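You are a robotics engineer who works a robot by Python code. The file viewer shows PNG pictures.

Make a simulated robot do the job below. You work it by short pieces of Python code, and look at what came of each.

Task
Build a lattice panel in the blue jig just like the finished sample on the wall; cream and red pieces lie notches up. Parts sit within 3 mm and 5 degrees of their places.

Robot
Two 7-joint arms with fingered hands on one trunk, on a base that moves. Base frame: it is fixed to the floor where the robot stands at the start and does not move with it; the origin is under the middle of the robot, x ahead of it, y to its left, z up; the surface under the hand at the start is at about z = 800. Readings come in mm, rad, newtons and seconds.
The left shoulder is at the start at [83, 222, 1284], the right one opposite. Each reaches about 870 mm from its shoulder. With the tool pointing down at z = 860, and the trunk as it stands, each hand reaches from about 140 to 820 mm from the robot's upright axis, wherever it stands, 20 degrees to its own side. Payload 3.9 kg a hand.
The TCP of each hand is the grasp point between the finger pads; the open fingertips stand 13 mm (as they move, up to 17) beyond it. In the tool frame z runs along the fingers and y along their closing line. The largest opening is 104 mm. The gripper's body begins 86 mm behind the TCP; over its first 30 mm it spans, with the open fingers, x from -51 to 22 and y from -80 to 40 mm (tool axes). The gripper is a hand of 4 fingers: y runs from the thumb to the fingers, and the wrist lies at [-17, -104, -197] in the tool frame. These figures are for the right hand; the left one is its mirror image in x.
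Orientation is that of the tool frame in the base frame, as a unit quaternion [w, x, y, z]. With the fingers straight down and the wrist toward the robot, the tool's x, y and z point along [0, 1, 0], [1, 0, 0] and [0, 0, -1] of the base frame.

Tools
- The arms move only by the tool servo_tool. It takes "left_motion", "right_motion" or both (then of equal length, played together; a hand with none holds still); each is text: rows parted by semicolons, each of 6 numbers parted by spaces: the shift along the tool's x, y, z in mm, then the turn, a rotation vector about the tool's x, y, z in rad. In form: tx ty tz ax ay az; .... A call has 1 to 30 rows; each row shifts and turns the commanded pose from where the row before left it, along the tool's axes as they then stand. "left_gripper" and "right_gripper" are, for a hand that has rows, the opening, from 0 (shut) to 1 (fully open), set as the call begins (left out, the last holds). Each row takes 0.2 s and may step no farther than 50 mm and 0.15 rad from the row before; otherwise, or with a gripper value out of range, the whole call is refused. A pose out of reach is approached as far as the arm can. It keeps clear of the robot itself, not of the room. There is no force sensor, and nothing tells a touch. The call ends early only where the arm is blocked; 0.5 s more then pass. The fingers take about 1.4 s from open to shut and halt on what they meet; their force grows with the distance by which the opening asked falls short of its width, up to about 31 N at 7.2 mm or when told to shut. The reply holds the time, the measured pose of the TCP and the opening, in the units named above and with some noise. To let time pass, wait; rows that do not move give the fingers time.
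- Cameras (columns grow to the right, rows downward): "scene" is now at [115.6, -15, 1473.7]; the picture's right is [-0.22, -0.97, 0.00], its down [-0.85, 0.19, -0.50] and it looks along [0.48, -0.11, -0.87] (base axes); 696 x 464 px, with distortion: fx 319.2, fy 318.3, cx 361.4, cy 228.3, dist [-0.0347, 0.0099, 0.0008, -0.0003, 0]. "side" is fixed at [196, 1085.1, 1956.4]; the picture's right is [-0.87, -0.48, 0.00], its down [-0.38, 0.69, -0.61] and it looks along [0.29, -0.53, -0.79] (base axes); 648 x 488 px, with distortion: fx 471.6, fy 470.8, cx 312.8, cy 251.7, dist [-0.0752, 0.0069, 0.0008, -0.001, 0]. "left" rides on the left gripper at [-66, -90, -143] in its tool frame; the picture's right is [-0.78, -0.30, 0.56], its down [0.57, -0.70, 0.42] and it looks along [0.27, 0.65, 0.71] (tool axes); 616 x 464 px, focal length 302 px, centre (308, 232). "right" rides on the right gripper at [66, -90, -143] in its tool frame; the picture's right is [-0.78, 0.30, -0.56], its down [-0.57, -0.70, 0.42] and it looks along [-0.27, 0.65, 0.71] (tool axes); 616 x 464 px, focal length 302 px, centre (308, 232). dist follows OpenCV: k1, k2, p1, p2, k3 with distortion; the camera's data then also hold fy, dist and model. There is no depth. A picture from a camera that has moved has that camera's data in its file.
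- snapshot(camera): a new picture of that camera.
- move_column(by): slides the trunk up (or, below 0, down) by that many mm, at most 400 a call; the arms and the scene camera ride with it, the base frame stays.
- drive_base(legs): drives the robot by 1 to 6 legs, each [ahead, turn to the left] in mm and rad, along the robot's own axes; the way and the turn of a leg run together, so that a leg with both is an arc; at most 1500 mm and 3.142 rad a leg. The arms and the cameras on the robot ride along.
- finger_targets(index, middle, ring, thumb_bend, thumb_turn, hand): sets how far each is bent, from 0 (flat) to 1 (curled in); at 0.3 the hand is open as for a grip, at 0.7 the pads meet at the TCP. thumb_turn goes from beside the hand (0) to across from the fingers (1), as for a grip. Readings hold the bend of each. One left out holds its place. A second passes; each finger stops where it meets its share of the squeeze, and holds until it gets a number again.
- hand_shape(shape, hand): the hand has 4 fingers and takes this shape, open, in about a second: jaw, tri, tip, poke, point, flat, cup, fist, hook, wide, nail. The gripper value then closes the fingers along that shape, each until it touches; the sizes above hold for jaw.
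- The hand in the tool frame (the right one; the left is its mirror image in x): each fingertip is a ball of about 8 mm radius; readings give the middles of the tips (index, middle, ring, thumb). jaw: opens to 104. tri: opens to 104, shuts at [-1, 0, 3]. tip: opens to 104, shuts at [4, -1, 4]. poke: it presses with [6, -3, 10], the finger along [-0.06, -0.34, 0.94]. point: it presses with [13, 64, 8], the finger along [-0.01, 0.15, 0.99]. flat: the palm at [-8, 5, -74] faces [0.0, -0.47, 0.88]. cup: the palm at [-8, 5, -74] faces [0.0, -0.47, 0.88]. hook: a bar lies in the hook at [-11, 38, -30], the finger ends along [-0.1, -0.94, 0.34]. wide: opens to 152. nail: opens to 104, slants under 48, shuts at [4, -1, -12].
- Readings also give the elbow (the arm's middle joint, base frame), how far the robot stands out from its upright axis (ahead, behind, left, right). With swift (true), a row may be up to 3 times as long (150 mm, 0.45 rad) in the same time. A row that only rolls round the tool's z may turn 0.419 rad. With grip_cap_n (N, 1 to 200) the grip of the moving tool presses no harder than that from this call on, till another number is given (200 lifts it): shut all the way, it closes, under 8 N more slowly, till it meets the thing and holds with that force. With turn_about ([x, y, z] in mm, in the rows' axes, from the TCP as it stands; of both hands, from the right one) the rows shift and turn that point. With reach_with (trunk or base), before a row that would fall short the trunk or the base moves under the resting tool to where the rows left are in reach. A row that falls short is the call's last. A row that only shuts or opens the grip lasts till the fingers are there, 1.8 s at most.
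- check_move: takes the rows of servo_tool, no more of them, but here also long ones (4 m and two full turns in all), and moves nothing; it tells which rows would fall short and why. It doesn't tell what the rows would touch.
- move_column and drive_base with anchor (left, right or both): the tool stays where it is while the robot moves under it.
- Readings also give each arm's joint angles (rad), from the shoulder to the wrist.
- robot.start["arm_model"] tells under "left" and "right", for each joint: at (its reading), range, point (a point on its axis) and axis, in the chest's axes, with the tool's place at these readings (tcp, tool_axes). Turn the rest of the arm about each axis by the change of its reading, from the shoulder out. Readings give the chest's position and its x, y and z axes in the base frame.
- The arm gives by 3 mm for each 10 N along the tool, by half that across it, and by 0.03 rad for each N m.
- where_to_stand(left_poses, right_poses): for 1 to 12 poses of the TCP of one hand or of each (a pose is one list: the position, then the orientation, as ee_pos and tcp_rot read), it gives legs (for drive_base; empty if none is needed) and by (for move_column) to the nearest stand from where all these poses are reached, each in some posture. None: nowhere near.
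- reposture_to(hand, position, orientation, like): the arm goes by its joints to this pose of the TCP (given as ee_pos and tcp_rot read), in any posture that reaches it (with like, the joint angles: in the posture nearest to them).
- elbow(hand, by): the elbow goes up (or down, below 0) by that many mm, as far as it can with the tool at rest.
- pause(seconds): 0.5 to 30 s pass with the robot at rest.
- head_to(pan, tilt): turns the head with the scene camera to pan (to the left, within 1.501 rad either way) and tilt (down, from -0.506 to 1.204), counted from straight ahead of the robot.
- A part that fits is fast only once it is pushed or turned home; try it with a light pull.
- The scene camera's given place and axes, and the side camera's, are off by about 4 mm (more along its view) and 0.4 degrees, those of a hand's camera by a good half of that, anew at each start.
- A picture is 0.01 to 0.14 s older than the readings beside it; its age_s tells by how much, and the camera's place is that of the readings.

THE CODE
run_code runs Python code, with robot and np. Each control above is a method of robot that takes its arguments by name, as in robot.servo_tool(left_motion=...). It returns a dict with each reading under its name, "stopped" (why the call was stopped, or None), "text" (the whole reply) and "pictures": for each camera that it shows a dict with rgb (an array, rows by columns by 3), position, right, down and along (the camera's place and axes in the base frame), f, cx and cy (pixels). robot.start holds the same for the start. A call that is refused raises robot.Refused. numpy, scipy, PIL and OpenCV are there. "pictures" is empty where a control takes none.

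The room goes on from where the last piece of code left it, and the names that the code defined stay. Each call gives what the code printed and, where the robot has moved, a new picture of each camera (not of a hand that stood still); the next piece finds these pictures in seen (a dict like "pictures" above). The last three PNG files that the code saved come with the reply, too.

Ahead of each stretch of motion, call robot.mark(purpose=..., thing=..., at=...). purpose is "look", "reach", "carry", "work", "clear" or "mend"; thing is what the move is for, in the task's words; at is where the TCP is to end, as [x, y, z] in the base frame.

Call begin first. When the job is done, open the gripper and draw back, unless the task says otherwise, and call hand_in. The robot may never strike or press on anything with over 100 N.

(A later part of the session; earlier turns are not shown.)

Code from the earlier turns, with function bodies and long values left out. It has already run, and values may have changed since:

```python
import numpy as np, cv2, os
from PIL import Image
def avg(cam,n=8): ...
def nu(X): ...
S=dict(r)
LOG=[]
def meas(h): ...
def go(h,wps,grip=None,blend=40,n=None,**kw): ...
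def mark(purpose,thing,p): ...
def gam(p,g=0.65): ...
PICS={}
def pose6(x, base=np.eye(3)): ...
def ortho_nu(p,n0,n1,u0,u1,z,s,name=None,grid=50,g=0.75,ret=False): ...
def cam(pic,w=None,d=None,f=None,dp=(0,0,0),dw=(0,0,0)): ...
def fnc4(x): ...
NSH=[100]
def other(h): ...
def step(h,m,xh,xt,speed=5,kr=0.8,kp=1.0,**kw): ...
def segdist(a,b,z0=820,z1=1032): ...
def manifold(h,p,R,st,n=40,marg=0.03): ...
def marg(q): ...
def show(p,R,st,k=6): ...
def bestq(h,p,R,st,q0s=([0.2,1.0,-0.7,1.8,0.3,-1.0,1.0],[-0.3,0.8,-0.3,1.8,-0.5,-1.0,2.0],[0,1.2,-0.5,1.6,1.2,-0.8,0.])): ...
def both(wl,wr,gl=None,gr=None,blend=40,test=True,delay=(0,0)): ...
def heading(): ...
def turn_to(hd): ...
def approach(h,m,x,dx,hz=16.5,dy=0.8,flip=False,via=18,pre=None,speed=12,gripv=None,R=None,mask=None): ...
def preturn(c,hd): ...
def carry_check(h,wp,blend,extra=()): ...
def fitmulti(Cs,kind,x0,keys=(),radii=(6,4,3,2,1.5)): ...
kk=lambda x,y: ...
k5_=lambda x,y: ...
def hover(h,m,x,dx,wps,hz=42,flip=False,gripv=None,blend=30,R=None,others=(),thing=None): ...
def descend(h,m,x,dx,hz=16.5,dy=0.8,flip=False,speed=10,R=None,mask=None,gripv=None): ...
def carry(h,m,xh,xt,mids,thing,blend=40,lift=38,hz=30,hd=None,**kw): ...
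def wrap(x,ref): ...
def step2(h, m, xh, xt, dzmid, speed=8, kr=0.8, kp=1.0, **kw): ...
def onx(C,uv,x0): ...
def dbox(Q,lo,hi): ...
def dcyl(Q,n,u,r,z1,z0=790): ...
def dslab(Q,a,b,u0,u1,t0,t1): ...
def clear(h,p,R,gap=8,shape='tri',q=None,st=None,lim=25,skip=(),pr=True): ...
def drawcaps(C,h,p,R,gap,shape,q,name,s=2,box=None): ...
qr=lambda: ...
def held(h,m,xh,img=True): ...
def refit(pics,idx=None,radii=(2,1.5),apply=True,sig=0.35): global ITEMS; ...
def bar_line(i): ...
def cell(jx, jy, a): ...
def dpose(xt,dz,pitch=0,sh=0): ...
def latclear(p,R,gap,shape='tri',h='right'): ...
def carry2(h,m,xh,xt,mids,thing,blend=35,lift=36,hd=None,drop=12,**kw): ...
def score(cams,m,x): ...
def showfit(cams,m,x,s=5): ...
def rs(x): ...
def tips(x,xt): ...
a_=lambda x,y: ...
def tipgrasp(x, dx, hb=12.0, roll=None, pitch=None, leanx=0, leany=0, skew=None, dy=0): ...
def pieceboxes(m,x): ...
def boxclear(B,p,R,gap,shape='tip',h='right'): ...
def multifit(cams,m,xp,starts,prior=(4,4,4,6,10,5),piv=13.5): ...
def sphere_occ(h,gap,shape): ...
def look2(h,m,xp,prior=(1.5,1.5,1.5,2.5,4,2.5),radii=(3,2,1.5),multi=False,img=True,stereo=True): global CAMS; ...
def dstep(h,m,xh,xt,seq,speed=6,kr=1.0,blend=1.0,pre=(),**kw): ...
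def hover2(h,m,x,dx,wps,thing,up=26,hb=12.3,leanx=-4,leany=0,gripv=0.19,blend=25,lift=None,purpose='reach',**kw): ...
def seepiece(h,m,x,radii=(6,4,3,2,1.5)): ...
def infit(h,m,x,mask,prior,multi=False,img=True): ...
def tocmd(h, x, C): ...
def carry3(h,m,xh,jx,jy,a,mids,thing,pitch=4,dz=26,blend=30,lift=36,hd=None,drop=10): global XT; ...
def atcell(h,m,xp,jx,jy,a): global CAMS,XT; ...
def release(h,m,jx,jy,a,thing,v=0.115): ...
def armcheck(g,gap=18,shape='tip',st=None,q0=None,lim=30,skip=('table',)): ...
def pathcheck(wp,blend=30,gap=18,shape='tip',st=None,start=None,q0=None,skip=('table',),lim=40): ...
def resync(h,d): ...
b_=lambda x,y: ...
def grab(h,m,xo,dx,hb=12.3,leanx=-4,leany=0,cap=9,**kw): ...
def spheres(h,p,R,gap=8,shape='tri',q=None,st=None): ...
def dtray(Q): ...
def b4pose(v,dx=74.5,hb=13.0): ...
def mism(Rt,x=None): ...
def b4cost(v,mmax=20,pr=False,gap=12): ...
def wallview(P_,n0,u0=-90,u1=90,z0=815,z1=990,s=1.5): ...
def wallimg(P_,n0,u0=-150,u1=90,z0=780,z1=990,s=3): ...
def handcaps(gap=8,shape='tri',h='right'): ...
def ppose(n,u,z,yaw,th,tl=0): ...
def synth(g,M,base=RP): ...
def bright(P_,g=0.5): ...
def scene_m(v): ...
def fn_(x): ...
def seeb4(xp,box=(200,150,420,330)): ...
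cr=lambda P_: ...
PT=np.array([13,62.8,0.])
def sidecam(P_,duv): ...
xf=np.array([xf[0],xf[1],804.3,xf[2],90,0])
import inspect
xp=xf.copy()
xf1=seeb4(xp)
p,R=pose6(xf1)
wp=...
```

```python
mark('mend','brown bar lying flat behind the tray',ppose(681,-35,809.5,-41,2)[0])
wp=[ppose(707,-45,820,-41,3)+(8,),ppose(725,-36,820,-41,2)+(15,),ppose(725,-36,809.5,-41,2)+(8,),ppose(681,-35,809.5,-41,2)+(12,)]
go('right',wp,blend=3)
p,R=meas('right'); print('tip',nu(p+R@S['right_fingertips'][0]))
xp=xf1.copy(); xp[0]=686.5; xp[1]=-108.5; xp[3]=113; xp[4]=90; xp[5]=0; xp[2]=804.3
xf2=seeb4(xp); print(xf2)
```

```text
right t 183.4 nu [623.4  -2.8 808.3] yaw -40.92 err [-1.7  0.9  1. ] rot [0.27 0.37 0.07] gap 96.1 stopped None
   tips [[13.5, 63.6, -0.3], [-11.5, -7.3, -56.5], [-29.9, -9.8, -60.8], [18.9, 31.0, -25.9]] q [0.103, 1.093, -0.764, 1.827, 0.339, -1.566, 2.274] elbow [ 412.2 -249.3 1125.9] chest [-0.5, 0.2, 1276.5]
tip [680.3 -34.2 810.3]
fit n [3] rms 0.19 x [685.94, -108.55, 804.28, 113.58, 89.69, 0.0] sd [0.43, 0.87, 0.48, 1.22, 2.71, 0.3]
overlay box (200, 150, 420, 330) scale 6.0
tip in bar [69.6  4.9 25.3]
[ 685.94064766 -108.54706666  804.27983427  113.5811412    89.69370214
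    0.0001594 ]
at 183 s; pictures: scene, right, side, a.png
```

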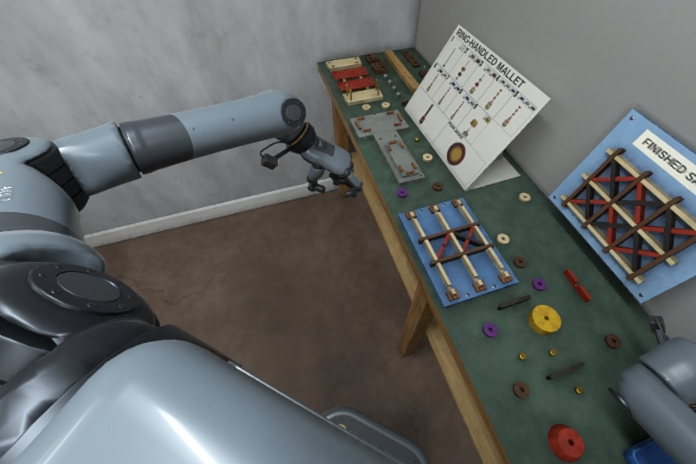

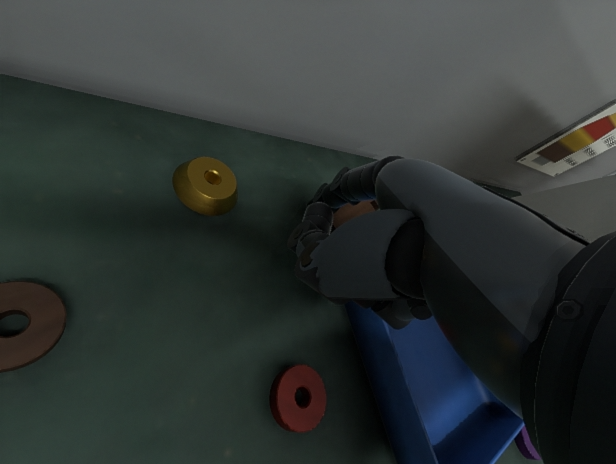

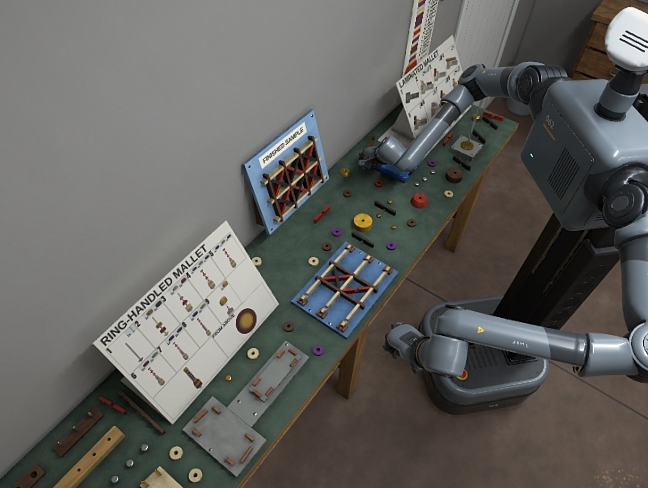

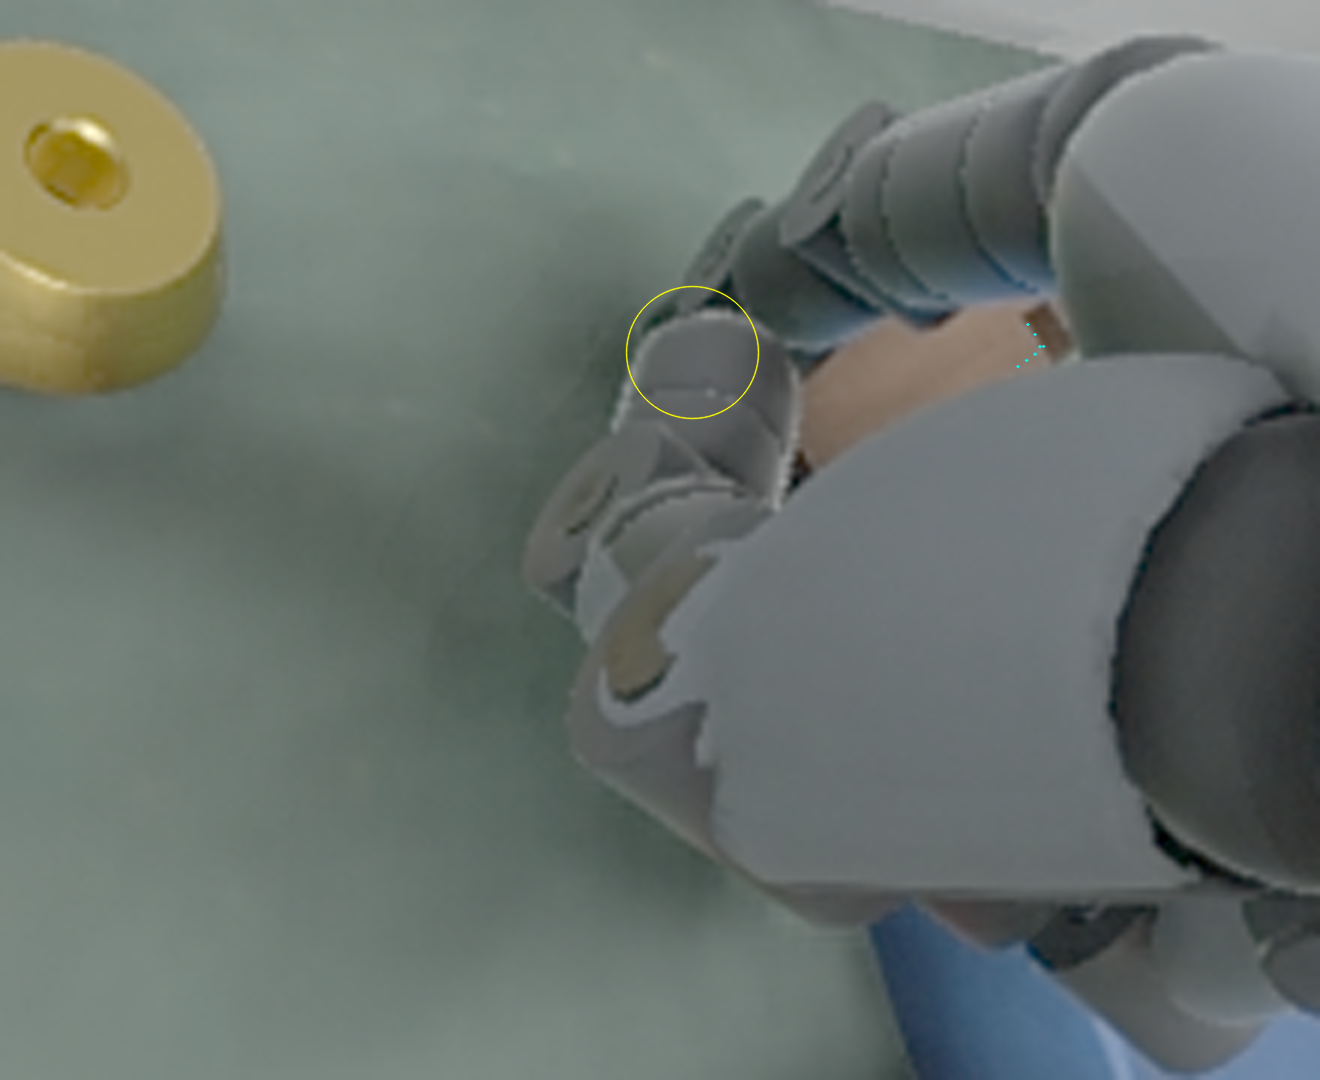

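```python
p,R=pose6(xf2); t=nu(p+R@[0,0,5.5]); print(t)
wp=[ppose(684,-34,821,-41,2)+(10,),ppose(t[0]+1,t[1],823,-41,2)+(30,),ppose(t[0]+1,t[1],819,-41,2)+(8,)]
pathcheck(wp,blend=5,gap=0,shape='point',lim=25)
assert carry_check('right',wp,5,[])
mark('mend','brown bar lying flat behind the tray',wp[-1][0]-[0,0,8])
go('right',wp,blend=5)
p,R=meas('right'); print('tip',nu(p+R@S['right_fingertips'][0]))
xf2=seeb4(xf2,box=(150,150,420,350)); print(xf2)
```

```text
[ 691.  -106.3  804.3]
5 rows; end q [-0.08  1.27 -0.67  1.9   0.37 -1.43  2.29] e 0.1 {'tray': (12.8, 'middle', [626.0, -3.0, 812.0])}
5 every row is in reach
right t 184.8 nu [635.6 -73.5 816.5] yaw -40.82 err [-0.5  1.5 -0.3] rot [0.29 0.62 0.18] gap 96.1 stopped None
   tips [[12.3, 61.9, 0.8], [-11.5, -7.3, -56.5], [-29.9, -9.8, -60.8], [18.9, 31.0, -25.9]] q [-0.08, 1.269, -0.667, 1.895, 0.382, -1.419, 2.279] elbow [ 406.  -294.2 1174.5] chest [0.9, 1.3, 1279.3]
tip [ 690.5 -104.6  817.1]
fit n [133] rms 0.85 x [683.73, -111.34, 804.26, 111.92, 89.69, 0.42] sd [0.16, 0.23, 0.36, 0.07, 0.57, 0.26]
overlay box (150, 150, 420, 350) scale 5.5
tip in bar [ 2.7 13.3  9.1]
[ 683.73054824 -111.34479194  804.26018815  111.92294074   89.68599873
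    0.41842657]
at 185 s; pictures: scene, right, side, a.png
```

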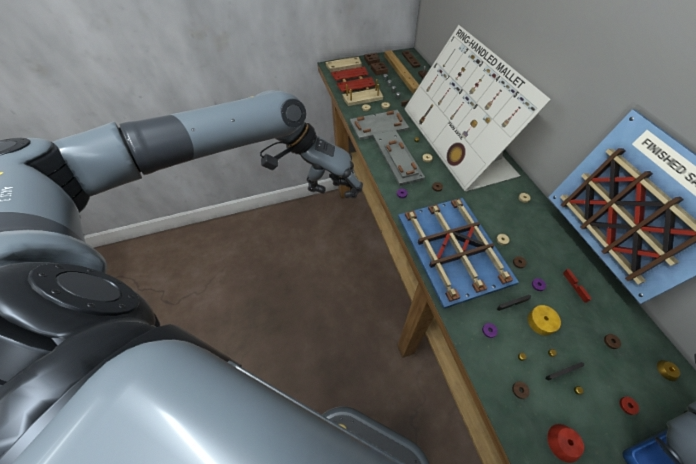

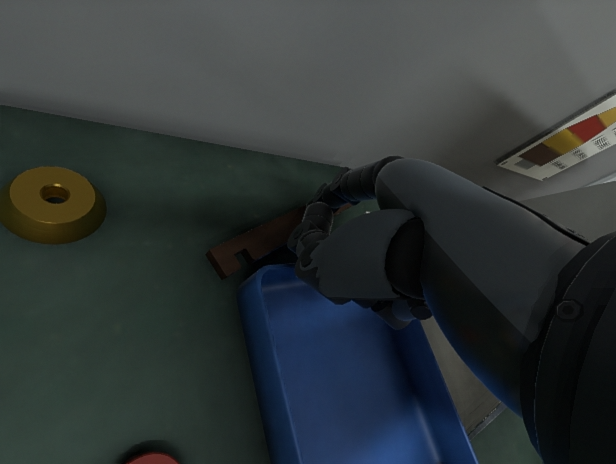

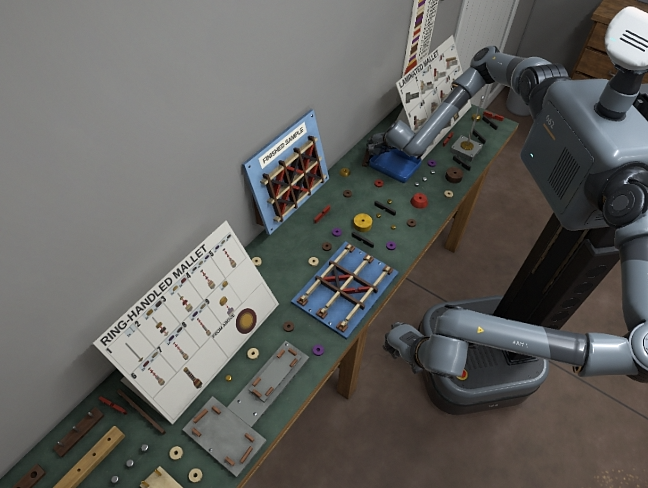

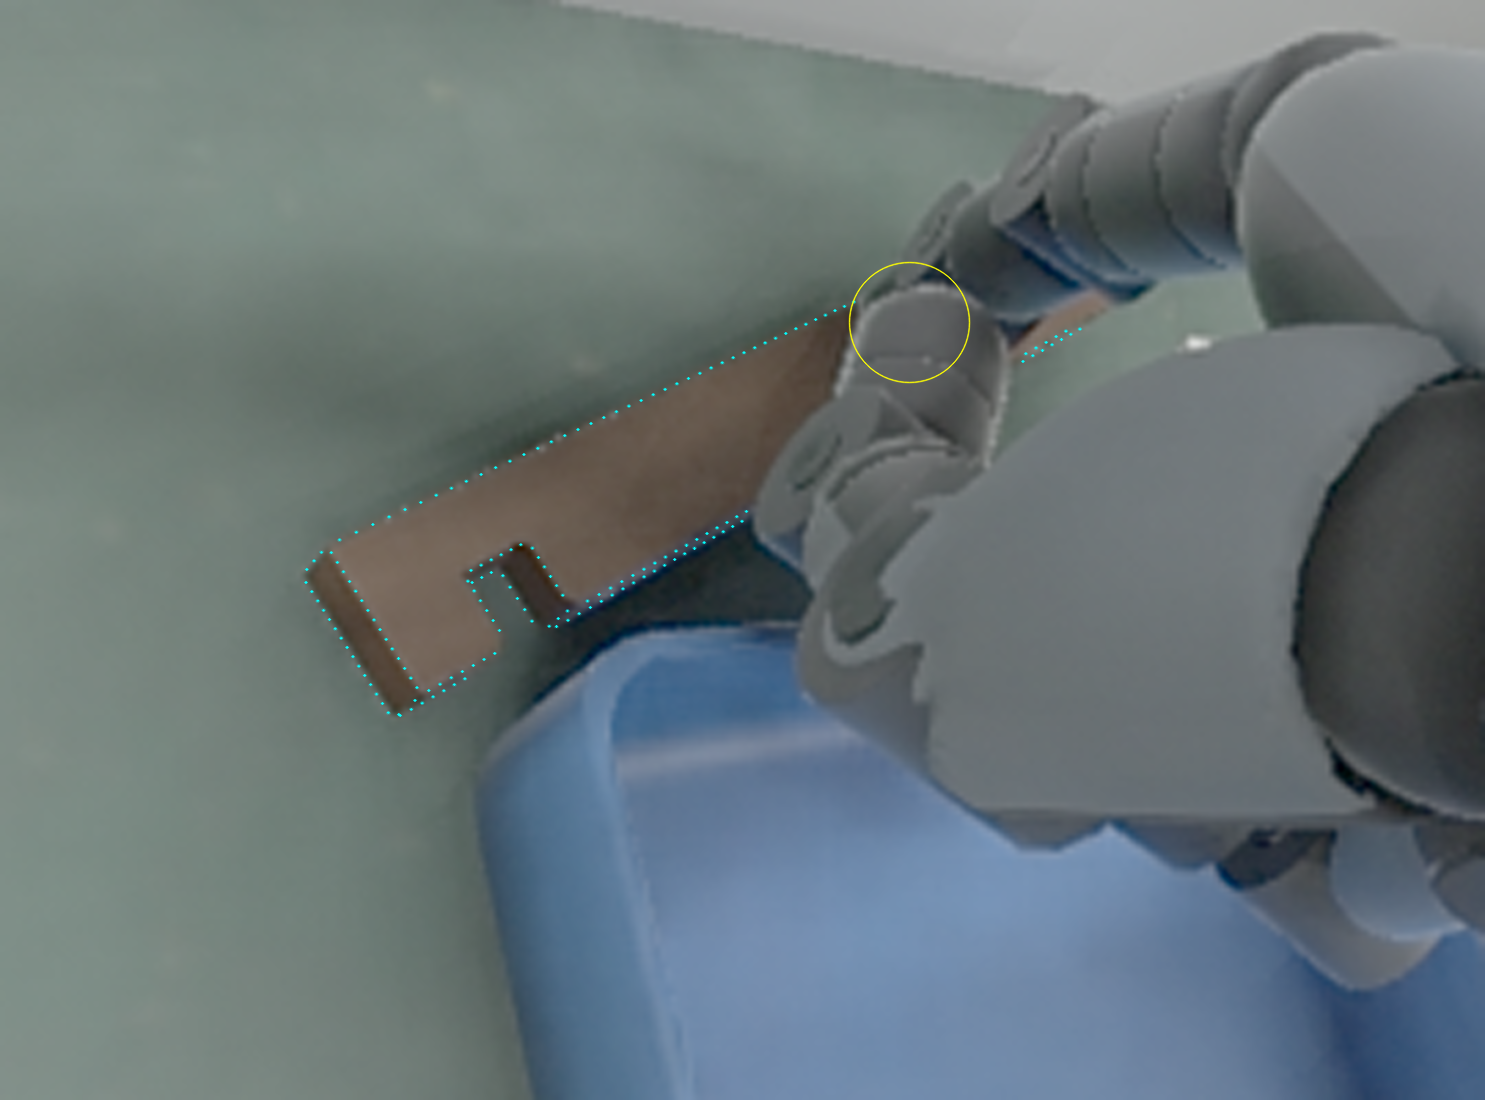

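```python
d=np.array([np.cos(np.radians(110)),np.sin(np.radians(110))]); t0=np.array([689.8,-110.0])
tE=t0+138*d; mark('mend','brown bar lying flat behind the tray',ppose(*tE,811.5,-35,2)[0])
wp=[ppose(*t0,817.5,-41,2)+(6,),ppose(*t0,811.5,-41,2)+(3,),ppose(*(t0+60*d),811.5,-39,2)+(14,)]
pathcheck([wp[0],ppose(*t0,814,-41,2)+(3,),ppose(*(t0+60*d),814,-39,2)+(4,),ppose(*tE,814,-35,2)+(4,)],blend=1,gap=0,shape='point',lim=25)
go('right',wp,blend=1)
p,R=meas('right'); print('tip',nu(p+R@PT))
xp=xf2.copy(); xp[:2]+=58*d
xf3=seeb4(xp,box=(150,150,420,350)); print(xf3)
```

```text
37 rows; end q [ 0.15  1.01 -0.85  1.89  0.25 -1.65  2.27] e 0.0 {'tray': (2.8, 'index', [607.0, -11.0, 812.0])}
right t 186.9 nu [612.  -25.2 811.7] yaw -39.08 err [-0.3 -1.   2.4] rot [ 0.26  0.03 -0.07] gap 0.0 stopped None
   tips [[13.1, 64.5, -0.2], [-11.5, -7.3, -56.5], [-29.9, -9.8, -60.8], [18.6, 28.8, -26.4]] q [0.021, 1.157, -0.749, 1.902, 0.318, -1.531, 2.293] elbow [ 406.2 -271.4 1143.7] chest [-0.9, 0.8, 1277.1]
tip [668.9 -54.7 813.7]
fit n [120] rms 0.83 x [663.93, -53.28, 805.51, 111.27, 80.04, 0.05] sd [0.19, 0.25, 0.38, 0.1, 0.54, 0.26]
overlay box (150, 150, 420, 350) scale 5.5
tip in bar [-3.9  6.1  6.7]
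[663.9317278  -53.28357097 805.51415954 111.27469149  80.03737405
   0.04616407]
at 187 s; pictures: scene, right, side, a.png
```

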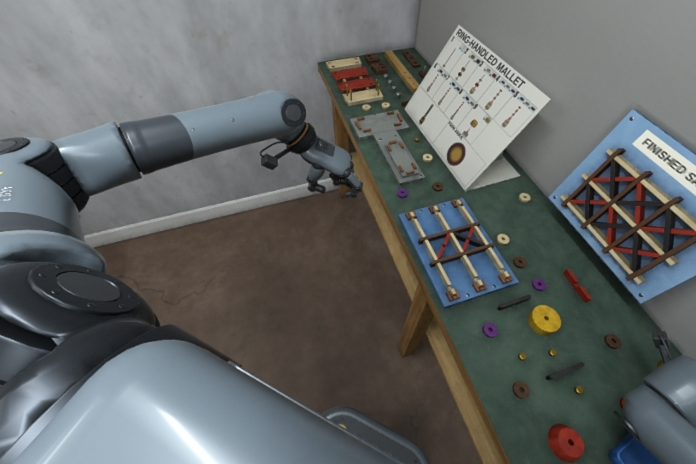

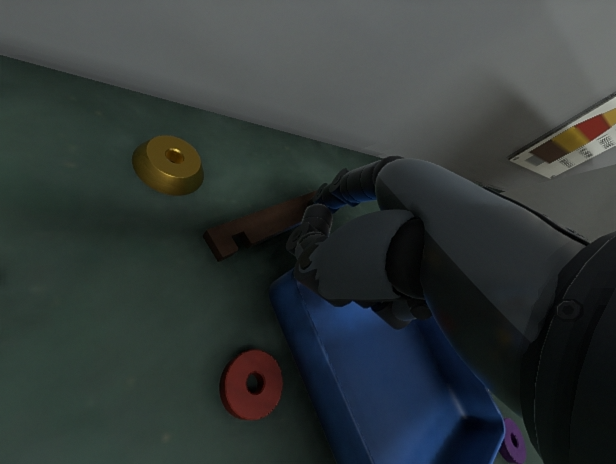

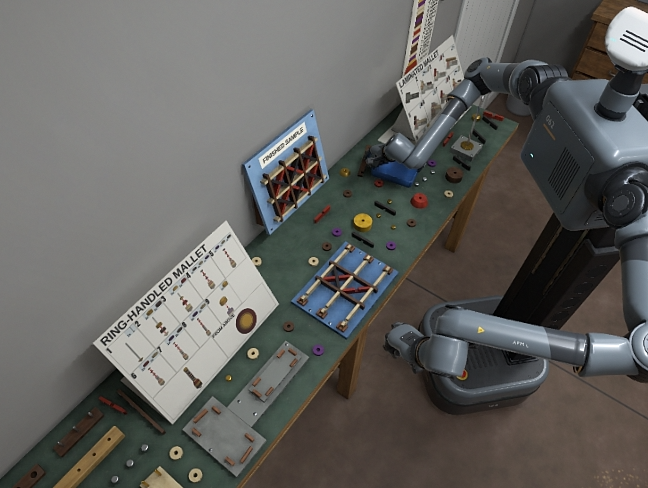

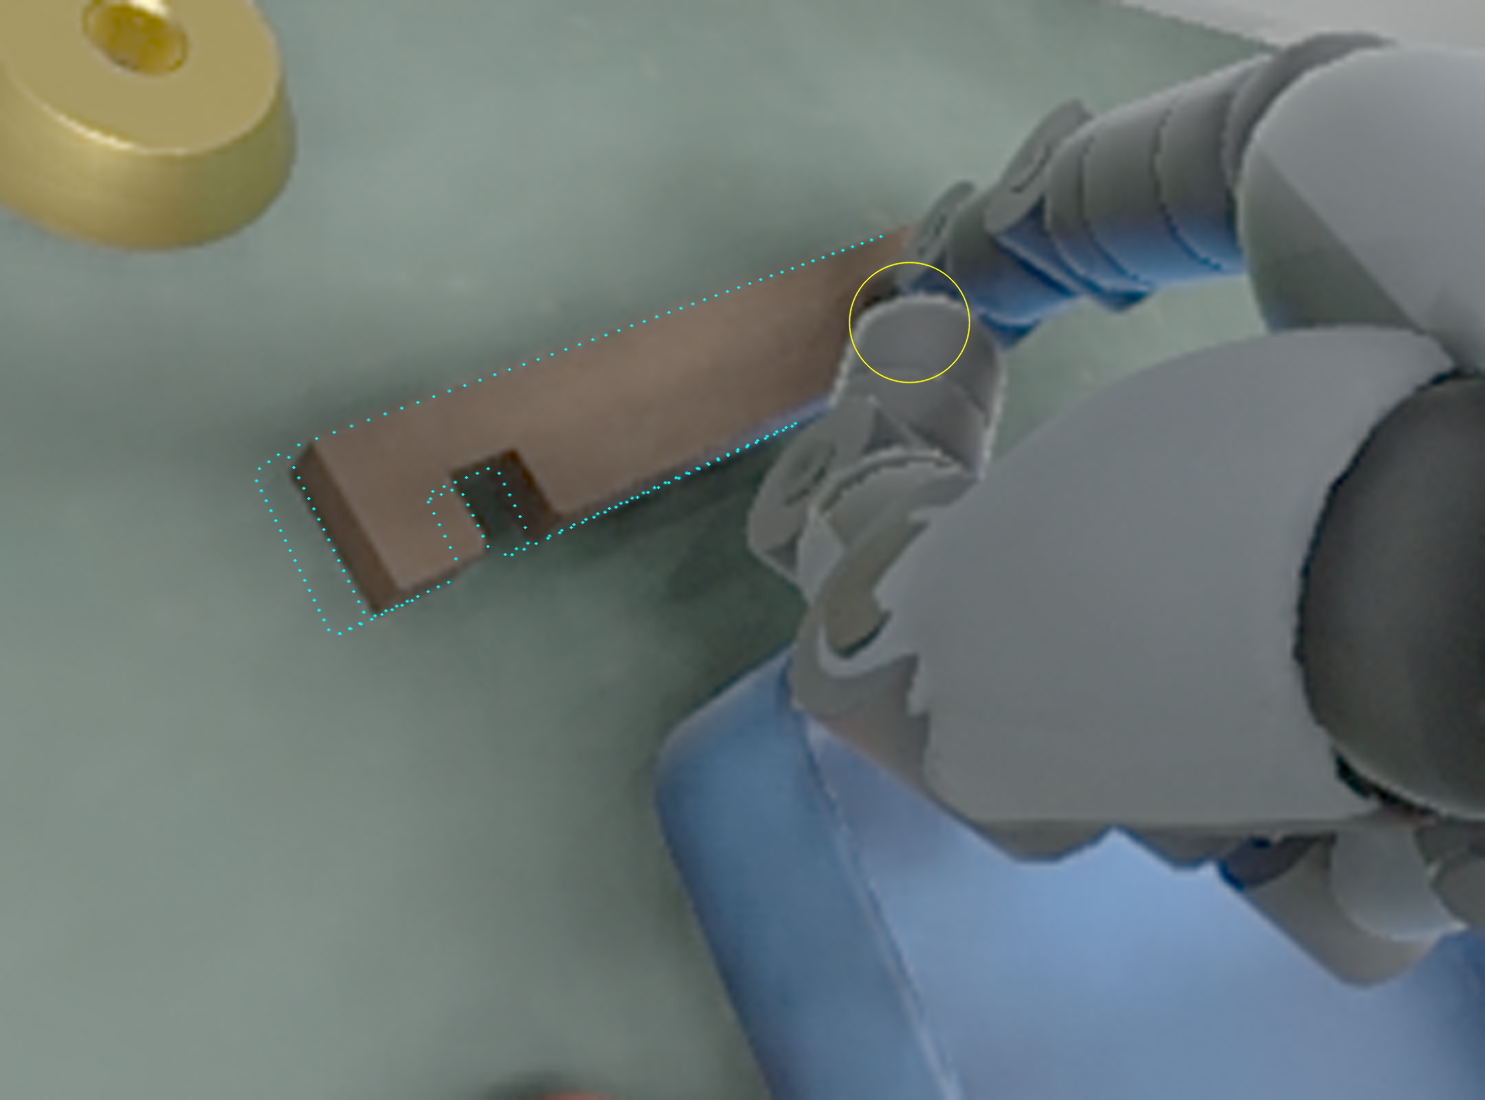

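```python
xp=xf3.copy(); xp[:2]-=4*d; xp[2]=804.3; xp[4]=90
xf3=seeb4(xp,box=(150,150,420,350)); print(xf3)
A=PICS['r%d'%NSH[0]]; C=cam(A)
ortho_nu(C,560,740,-120,80,825,5,'b.png',grid=20,g=0.5)
Sc=avg('scene',6); ortho_nu(Sc,540,760,-60,200,803,4,'c.png',grid=20,g=0.6)
```

```text
fit n [134] rms 0.63 x [667.14, -58.87, 803.47, 111.05, 90.09, 0.71] sd [0.17, 0.2, 0.34, 0.09, 0.45, 0.25]
overlay box (150, 150, 420, 350) scale 5.5
tip in bar [2.4 9.2 4.5]
[667.14153835 -58.87477124 803.47399424 111.04959212  90.09303671
   0.70813315]
at 187 s; pictures: a.png, b.png, c.png
```

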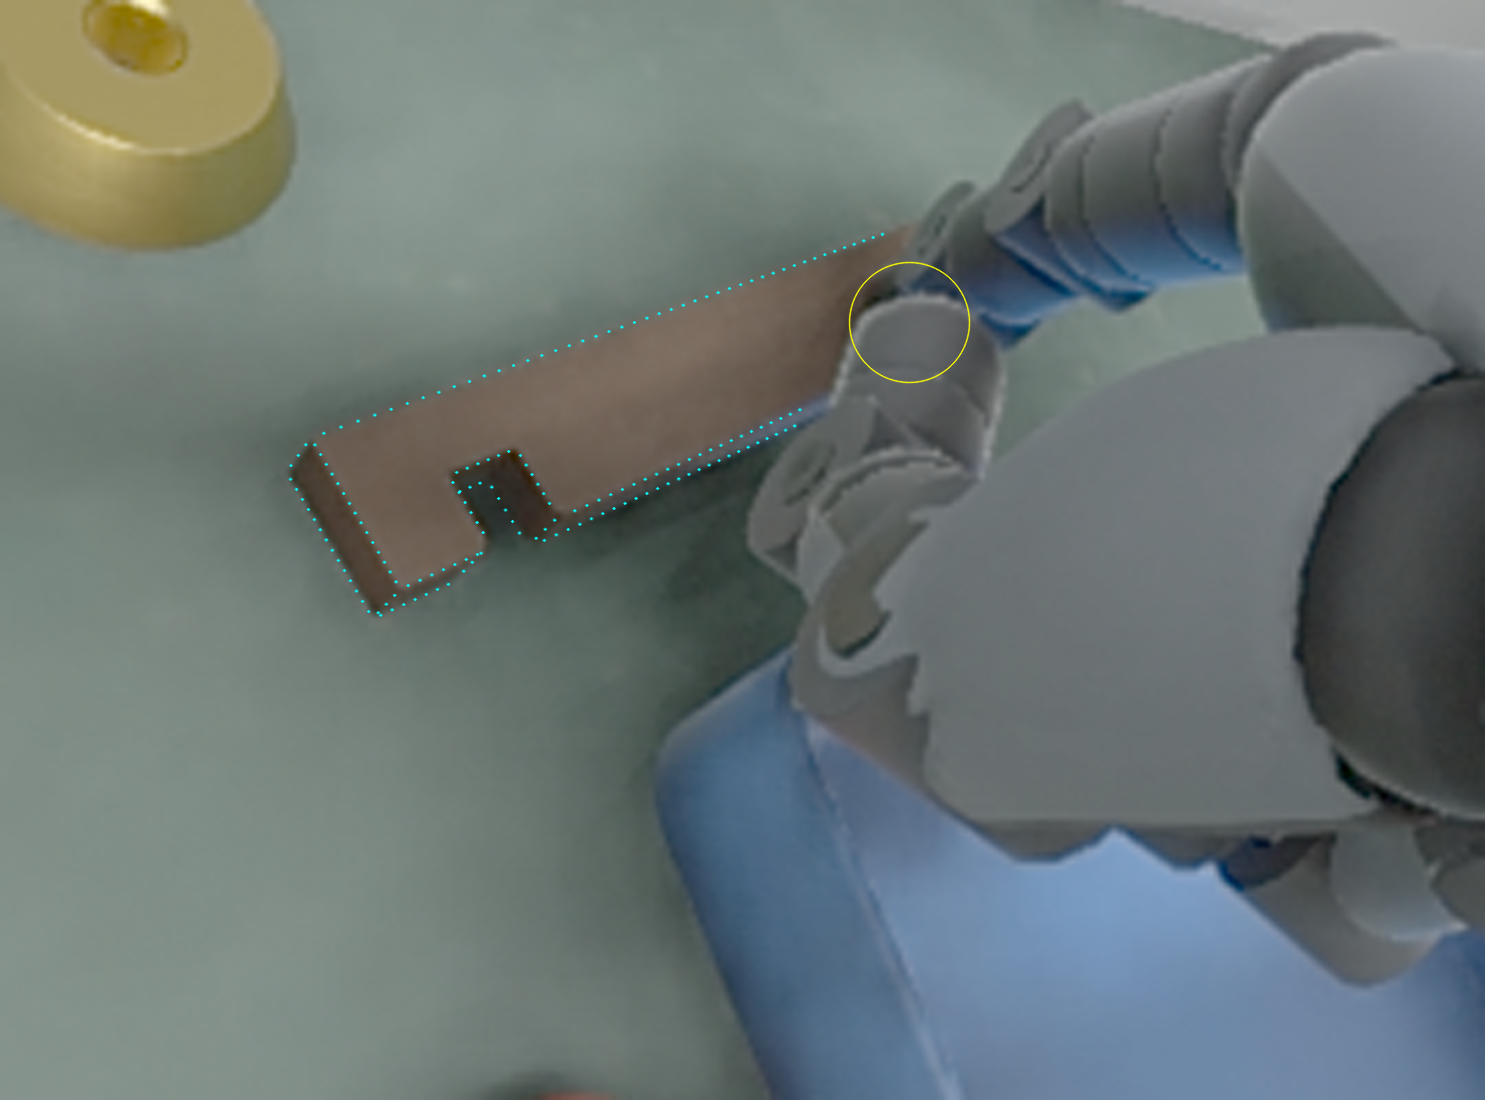

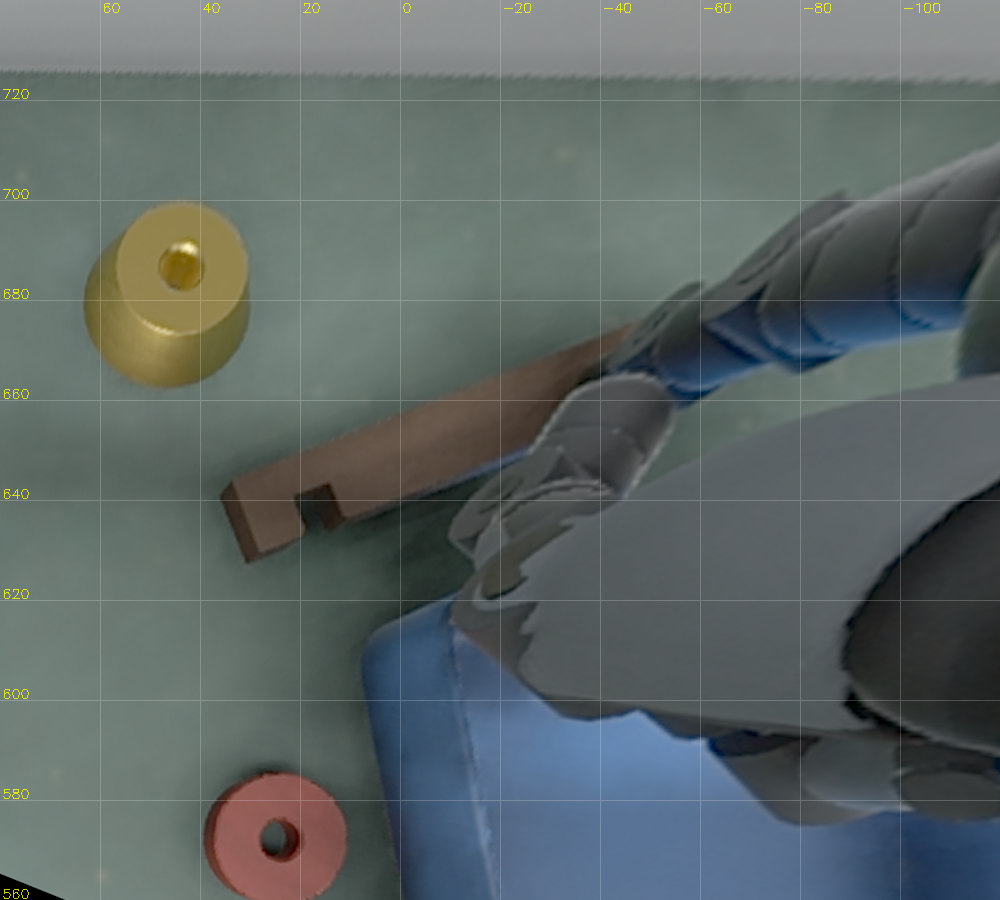

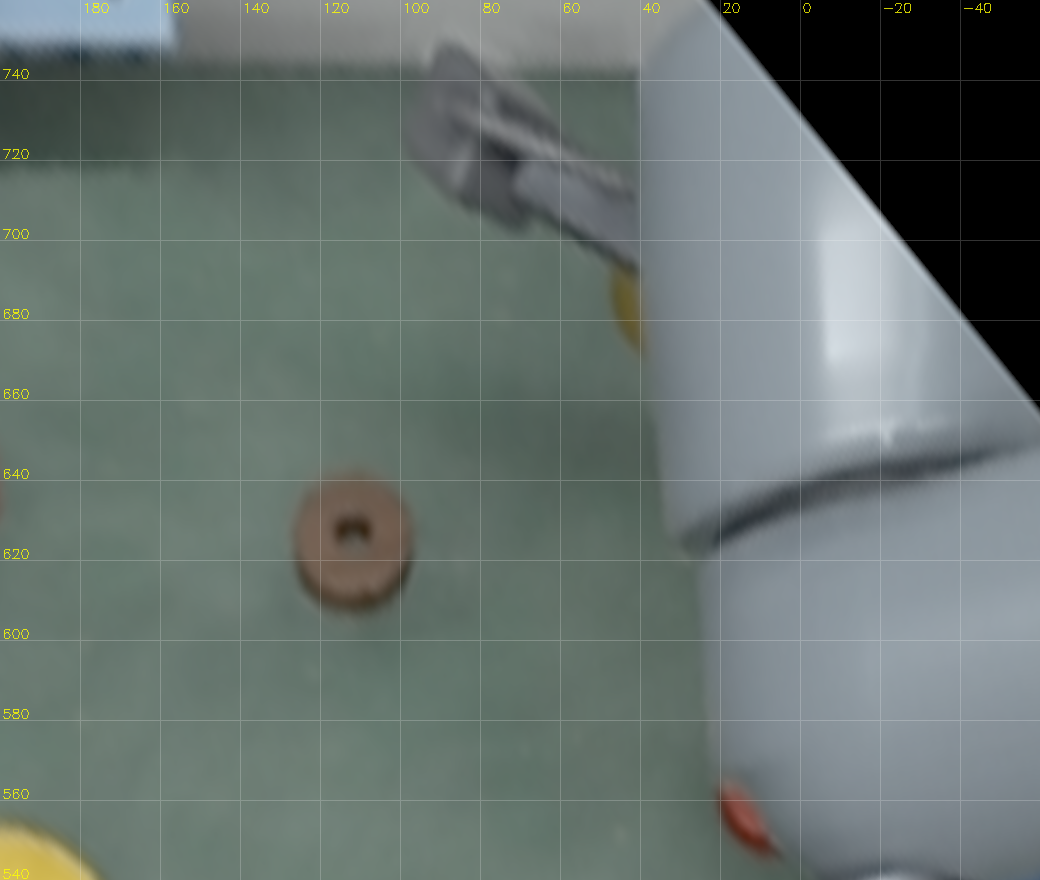

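```python
ks=[k for k in PICS if k[0]=='r' and k[1:].isdigit()][-8:]; print([(k,PICS[k]['S']['clock']) for k in ks])
kb=[k for k in ks if abs(PICS[k]['S']['clock']-184.8)<0.2][0]
i1=ortho_nu(cam(PICS[kb]),480,700,-200,60,825,3,None,grid=20,g=0.5,ret=True)
i2=ortho_nu(C,480,700,-200,60,825,3,None,grid=20,g=0.5,ret=True)
Image.fromarray(np.hstack([i1,i2])).save('a.png')
Sd=avg('side',6)
a=cv2.resize(PICS['now_side']['rgb'][120:210,340:450],None,fx=7,fy=7,interpolation=cv2.INTER_CUBIC); b=cv2.resize(Sd['rgb'][120:210,340:450],None,fx=7,fy=7,interpolation=cv2.INTER_CUBIC)
Image.fromarray(np.hstack([a,b])).save('b.png')
Image.fromarray(cv2.resize(gam(C['rgb'],0.5) if 'gam' in globals() else C['rgb'],None,fx=2,fy=2,interpolation=cv2.INTER_CUBIC)).save('c.png')
```

```text
[('r163', 177.7), ('r164', 179.4), ('r165', 181.2), ('r166', 181.2), ('r167', 183.4), ('r168', 184.8), ('r169', 186.9), ('r170', 186.9)]
Traceback (most recent call last):
  File "code172", line 9, in <module>
    Image.fromarray(cv2.resize(gam(C['rgb'],0.5) if 'gam' in globals() else C['rgb'],None,fx=2,fy=2,interpolation=cv2.INTER_CUBIC)).save('c.png')
                               ~~~^^^^^^^^^^^^^^
  File "code9", line 3, in gam
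    def gam(p,g=0.65): return np.clip((p['f32']/255)**g*255*1.05,0,255).astype(np.uint8)
                                       ~^^^^^^^
IndexError: only integers, slices (`:`), ellipsis (`...`), numpy.newaxis (`None`) and integer or boolean arrays are valid indices
at 187 s; pictures: a.png, b.png
```

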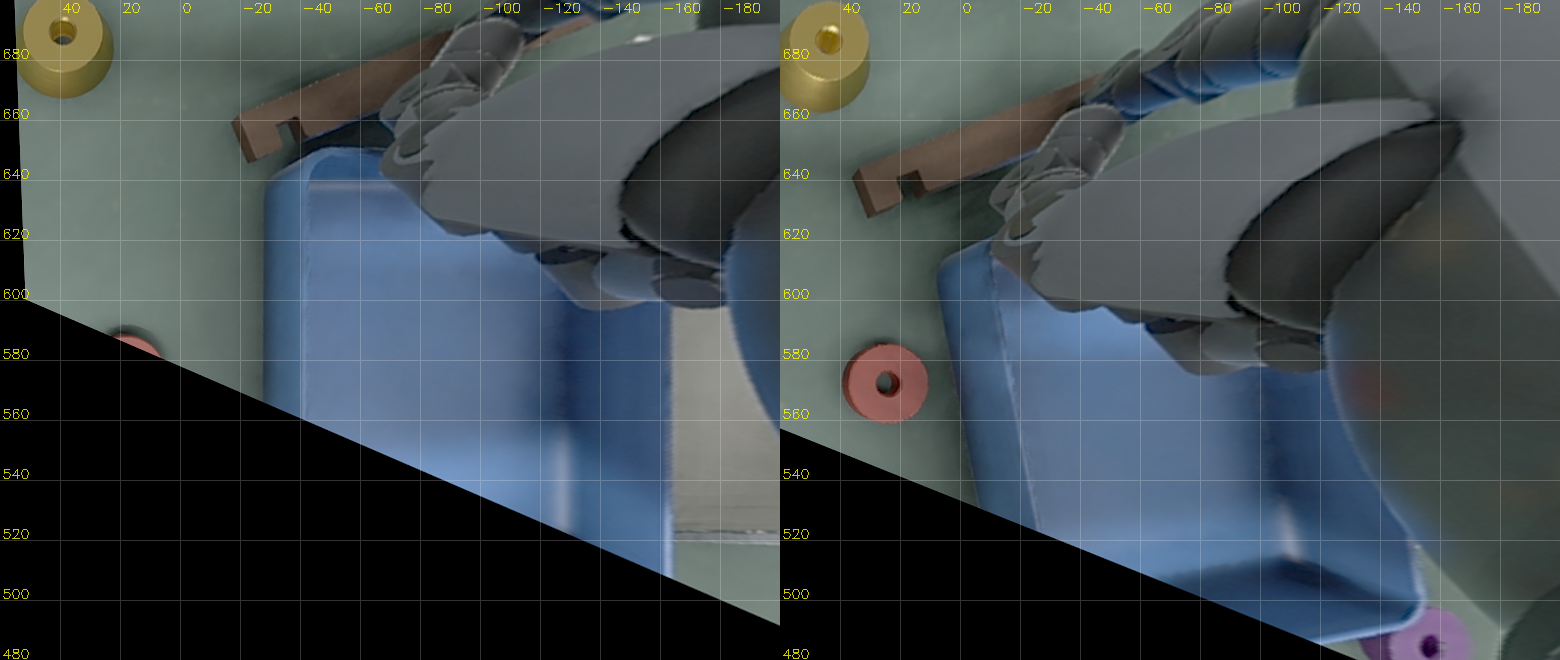

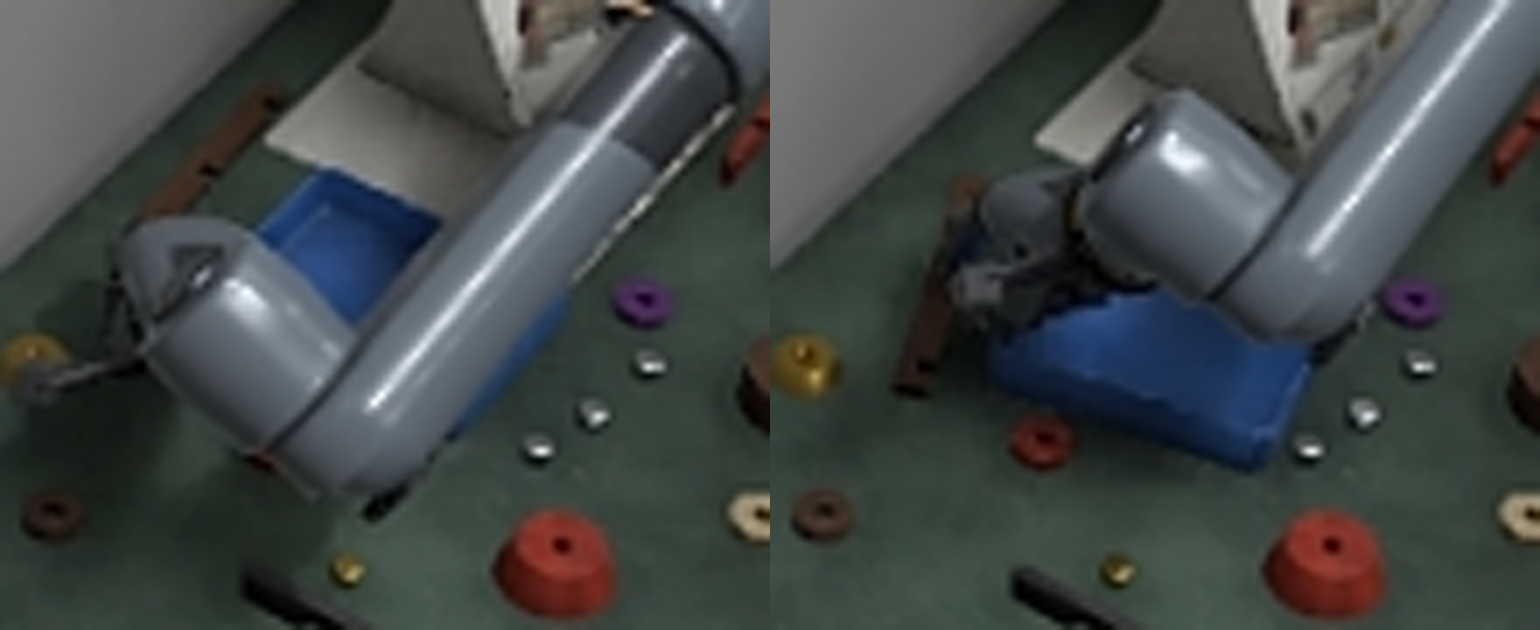

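```python
t1=t0+60*d
wp=[ppose(*t1,811.5,-39,-13)+(8,)]
d2=np.array([np.cos(np.radians(116.5)),np.sin(np.radians(116.5))]); tE=t1+135*d2
pathcheck(wp+[ppose(*tE,811.5,-30,-13)+(8,)],blend=1,gap=0,shape='point',lim=40)
assert carry_check('right',wp+[ppose(*tE,811.5,-30,-13)+(30,)],1,[])
mark('mend','brown bar lying flat behind the tray',ppose(*tE,811.5,-30,-13)[0])
wp=[ppose(*t1,811.5,-39,a)+(4,) for a in (-3,-8,-13)]
go('right',wp,blend=1)
p,R=meas('right'); print('tip',nu(p+R@PT))
xf4=seeb4(xf3,box=(150,150,420,350)); print(xf4)
A=PICS['r%d'%NSH[0]]; C=cam(A)
i3=ortho_nu(C,480,700,-200,60,825,3,None,grid=20,g=0.5,ret=True)
Image.fromarray(np.hstack([i2,i3])).save('b.png')
```

```text
20 rows; end q [ 0.16  1.05 -0.77  1.99  0.49 -1.55  2.16] e 0.0 {'tray': (2.1, 'index', [604.0, -9.0, 826.0])}
8 every row is in reach
right t 188.6 nu [614.  -26.2 828.4] yaw -38.93 err [ 0.4 -1.   2.8] rot [-0.3  -0.23  0.08] gap 0.0 stopped None
   tips [[12.1, 62.7, 0.3], [-11.5, -7.3, -56.5], [-29.9, -9.8, -60.8], [19.1, 29.9, -26.3]] q [-0.068, 1.265, -0.557, 1.953, 0.623, -1.367, 2.152] elbow [ 408.  -289.5 1174. ] chest [-1.1, 1.3, 1277.1]
tip [669.8 -54.6 814.7]
fit n [128] rms 0.78 x [665.79, -58.77, 803.27, 110.74, 86.74, 0.95] sd [0.12, 0.13, 0.42, 0.09, 0.52, 0.28]
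overlay box (150, 150, 420, 350) scale 5.5
tip in bar [2.8 9.7 4.9]
[665.79244516 -58.76515071 803.26810161 110.73679283  86.74085402
   0.94847337]
at 189 s; pictures: scene, right, side, a.png, b.png
```

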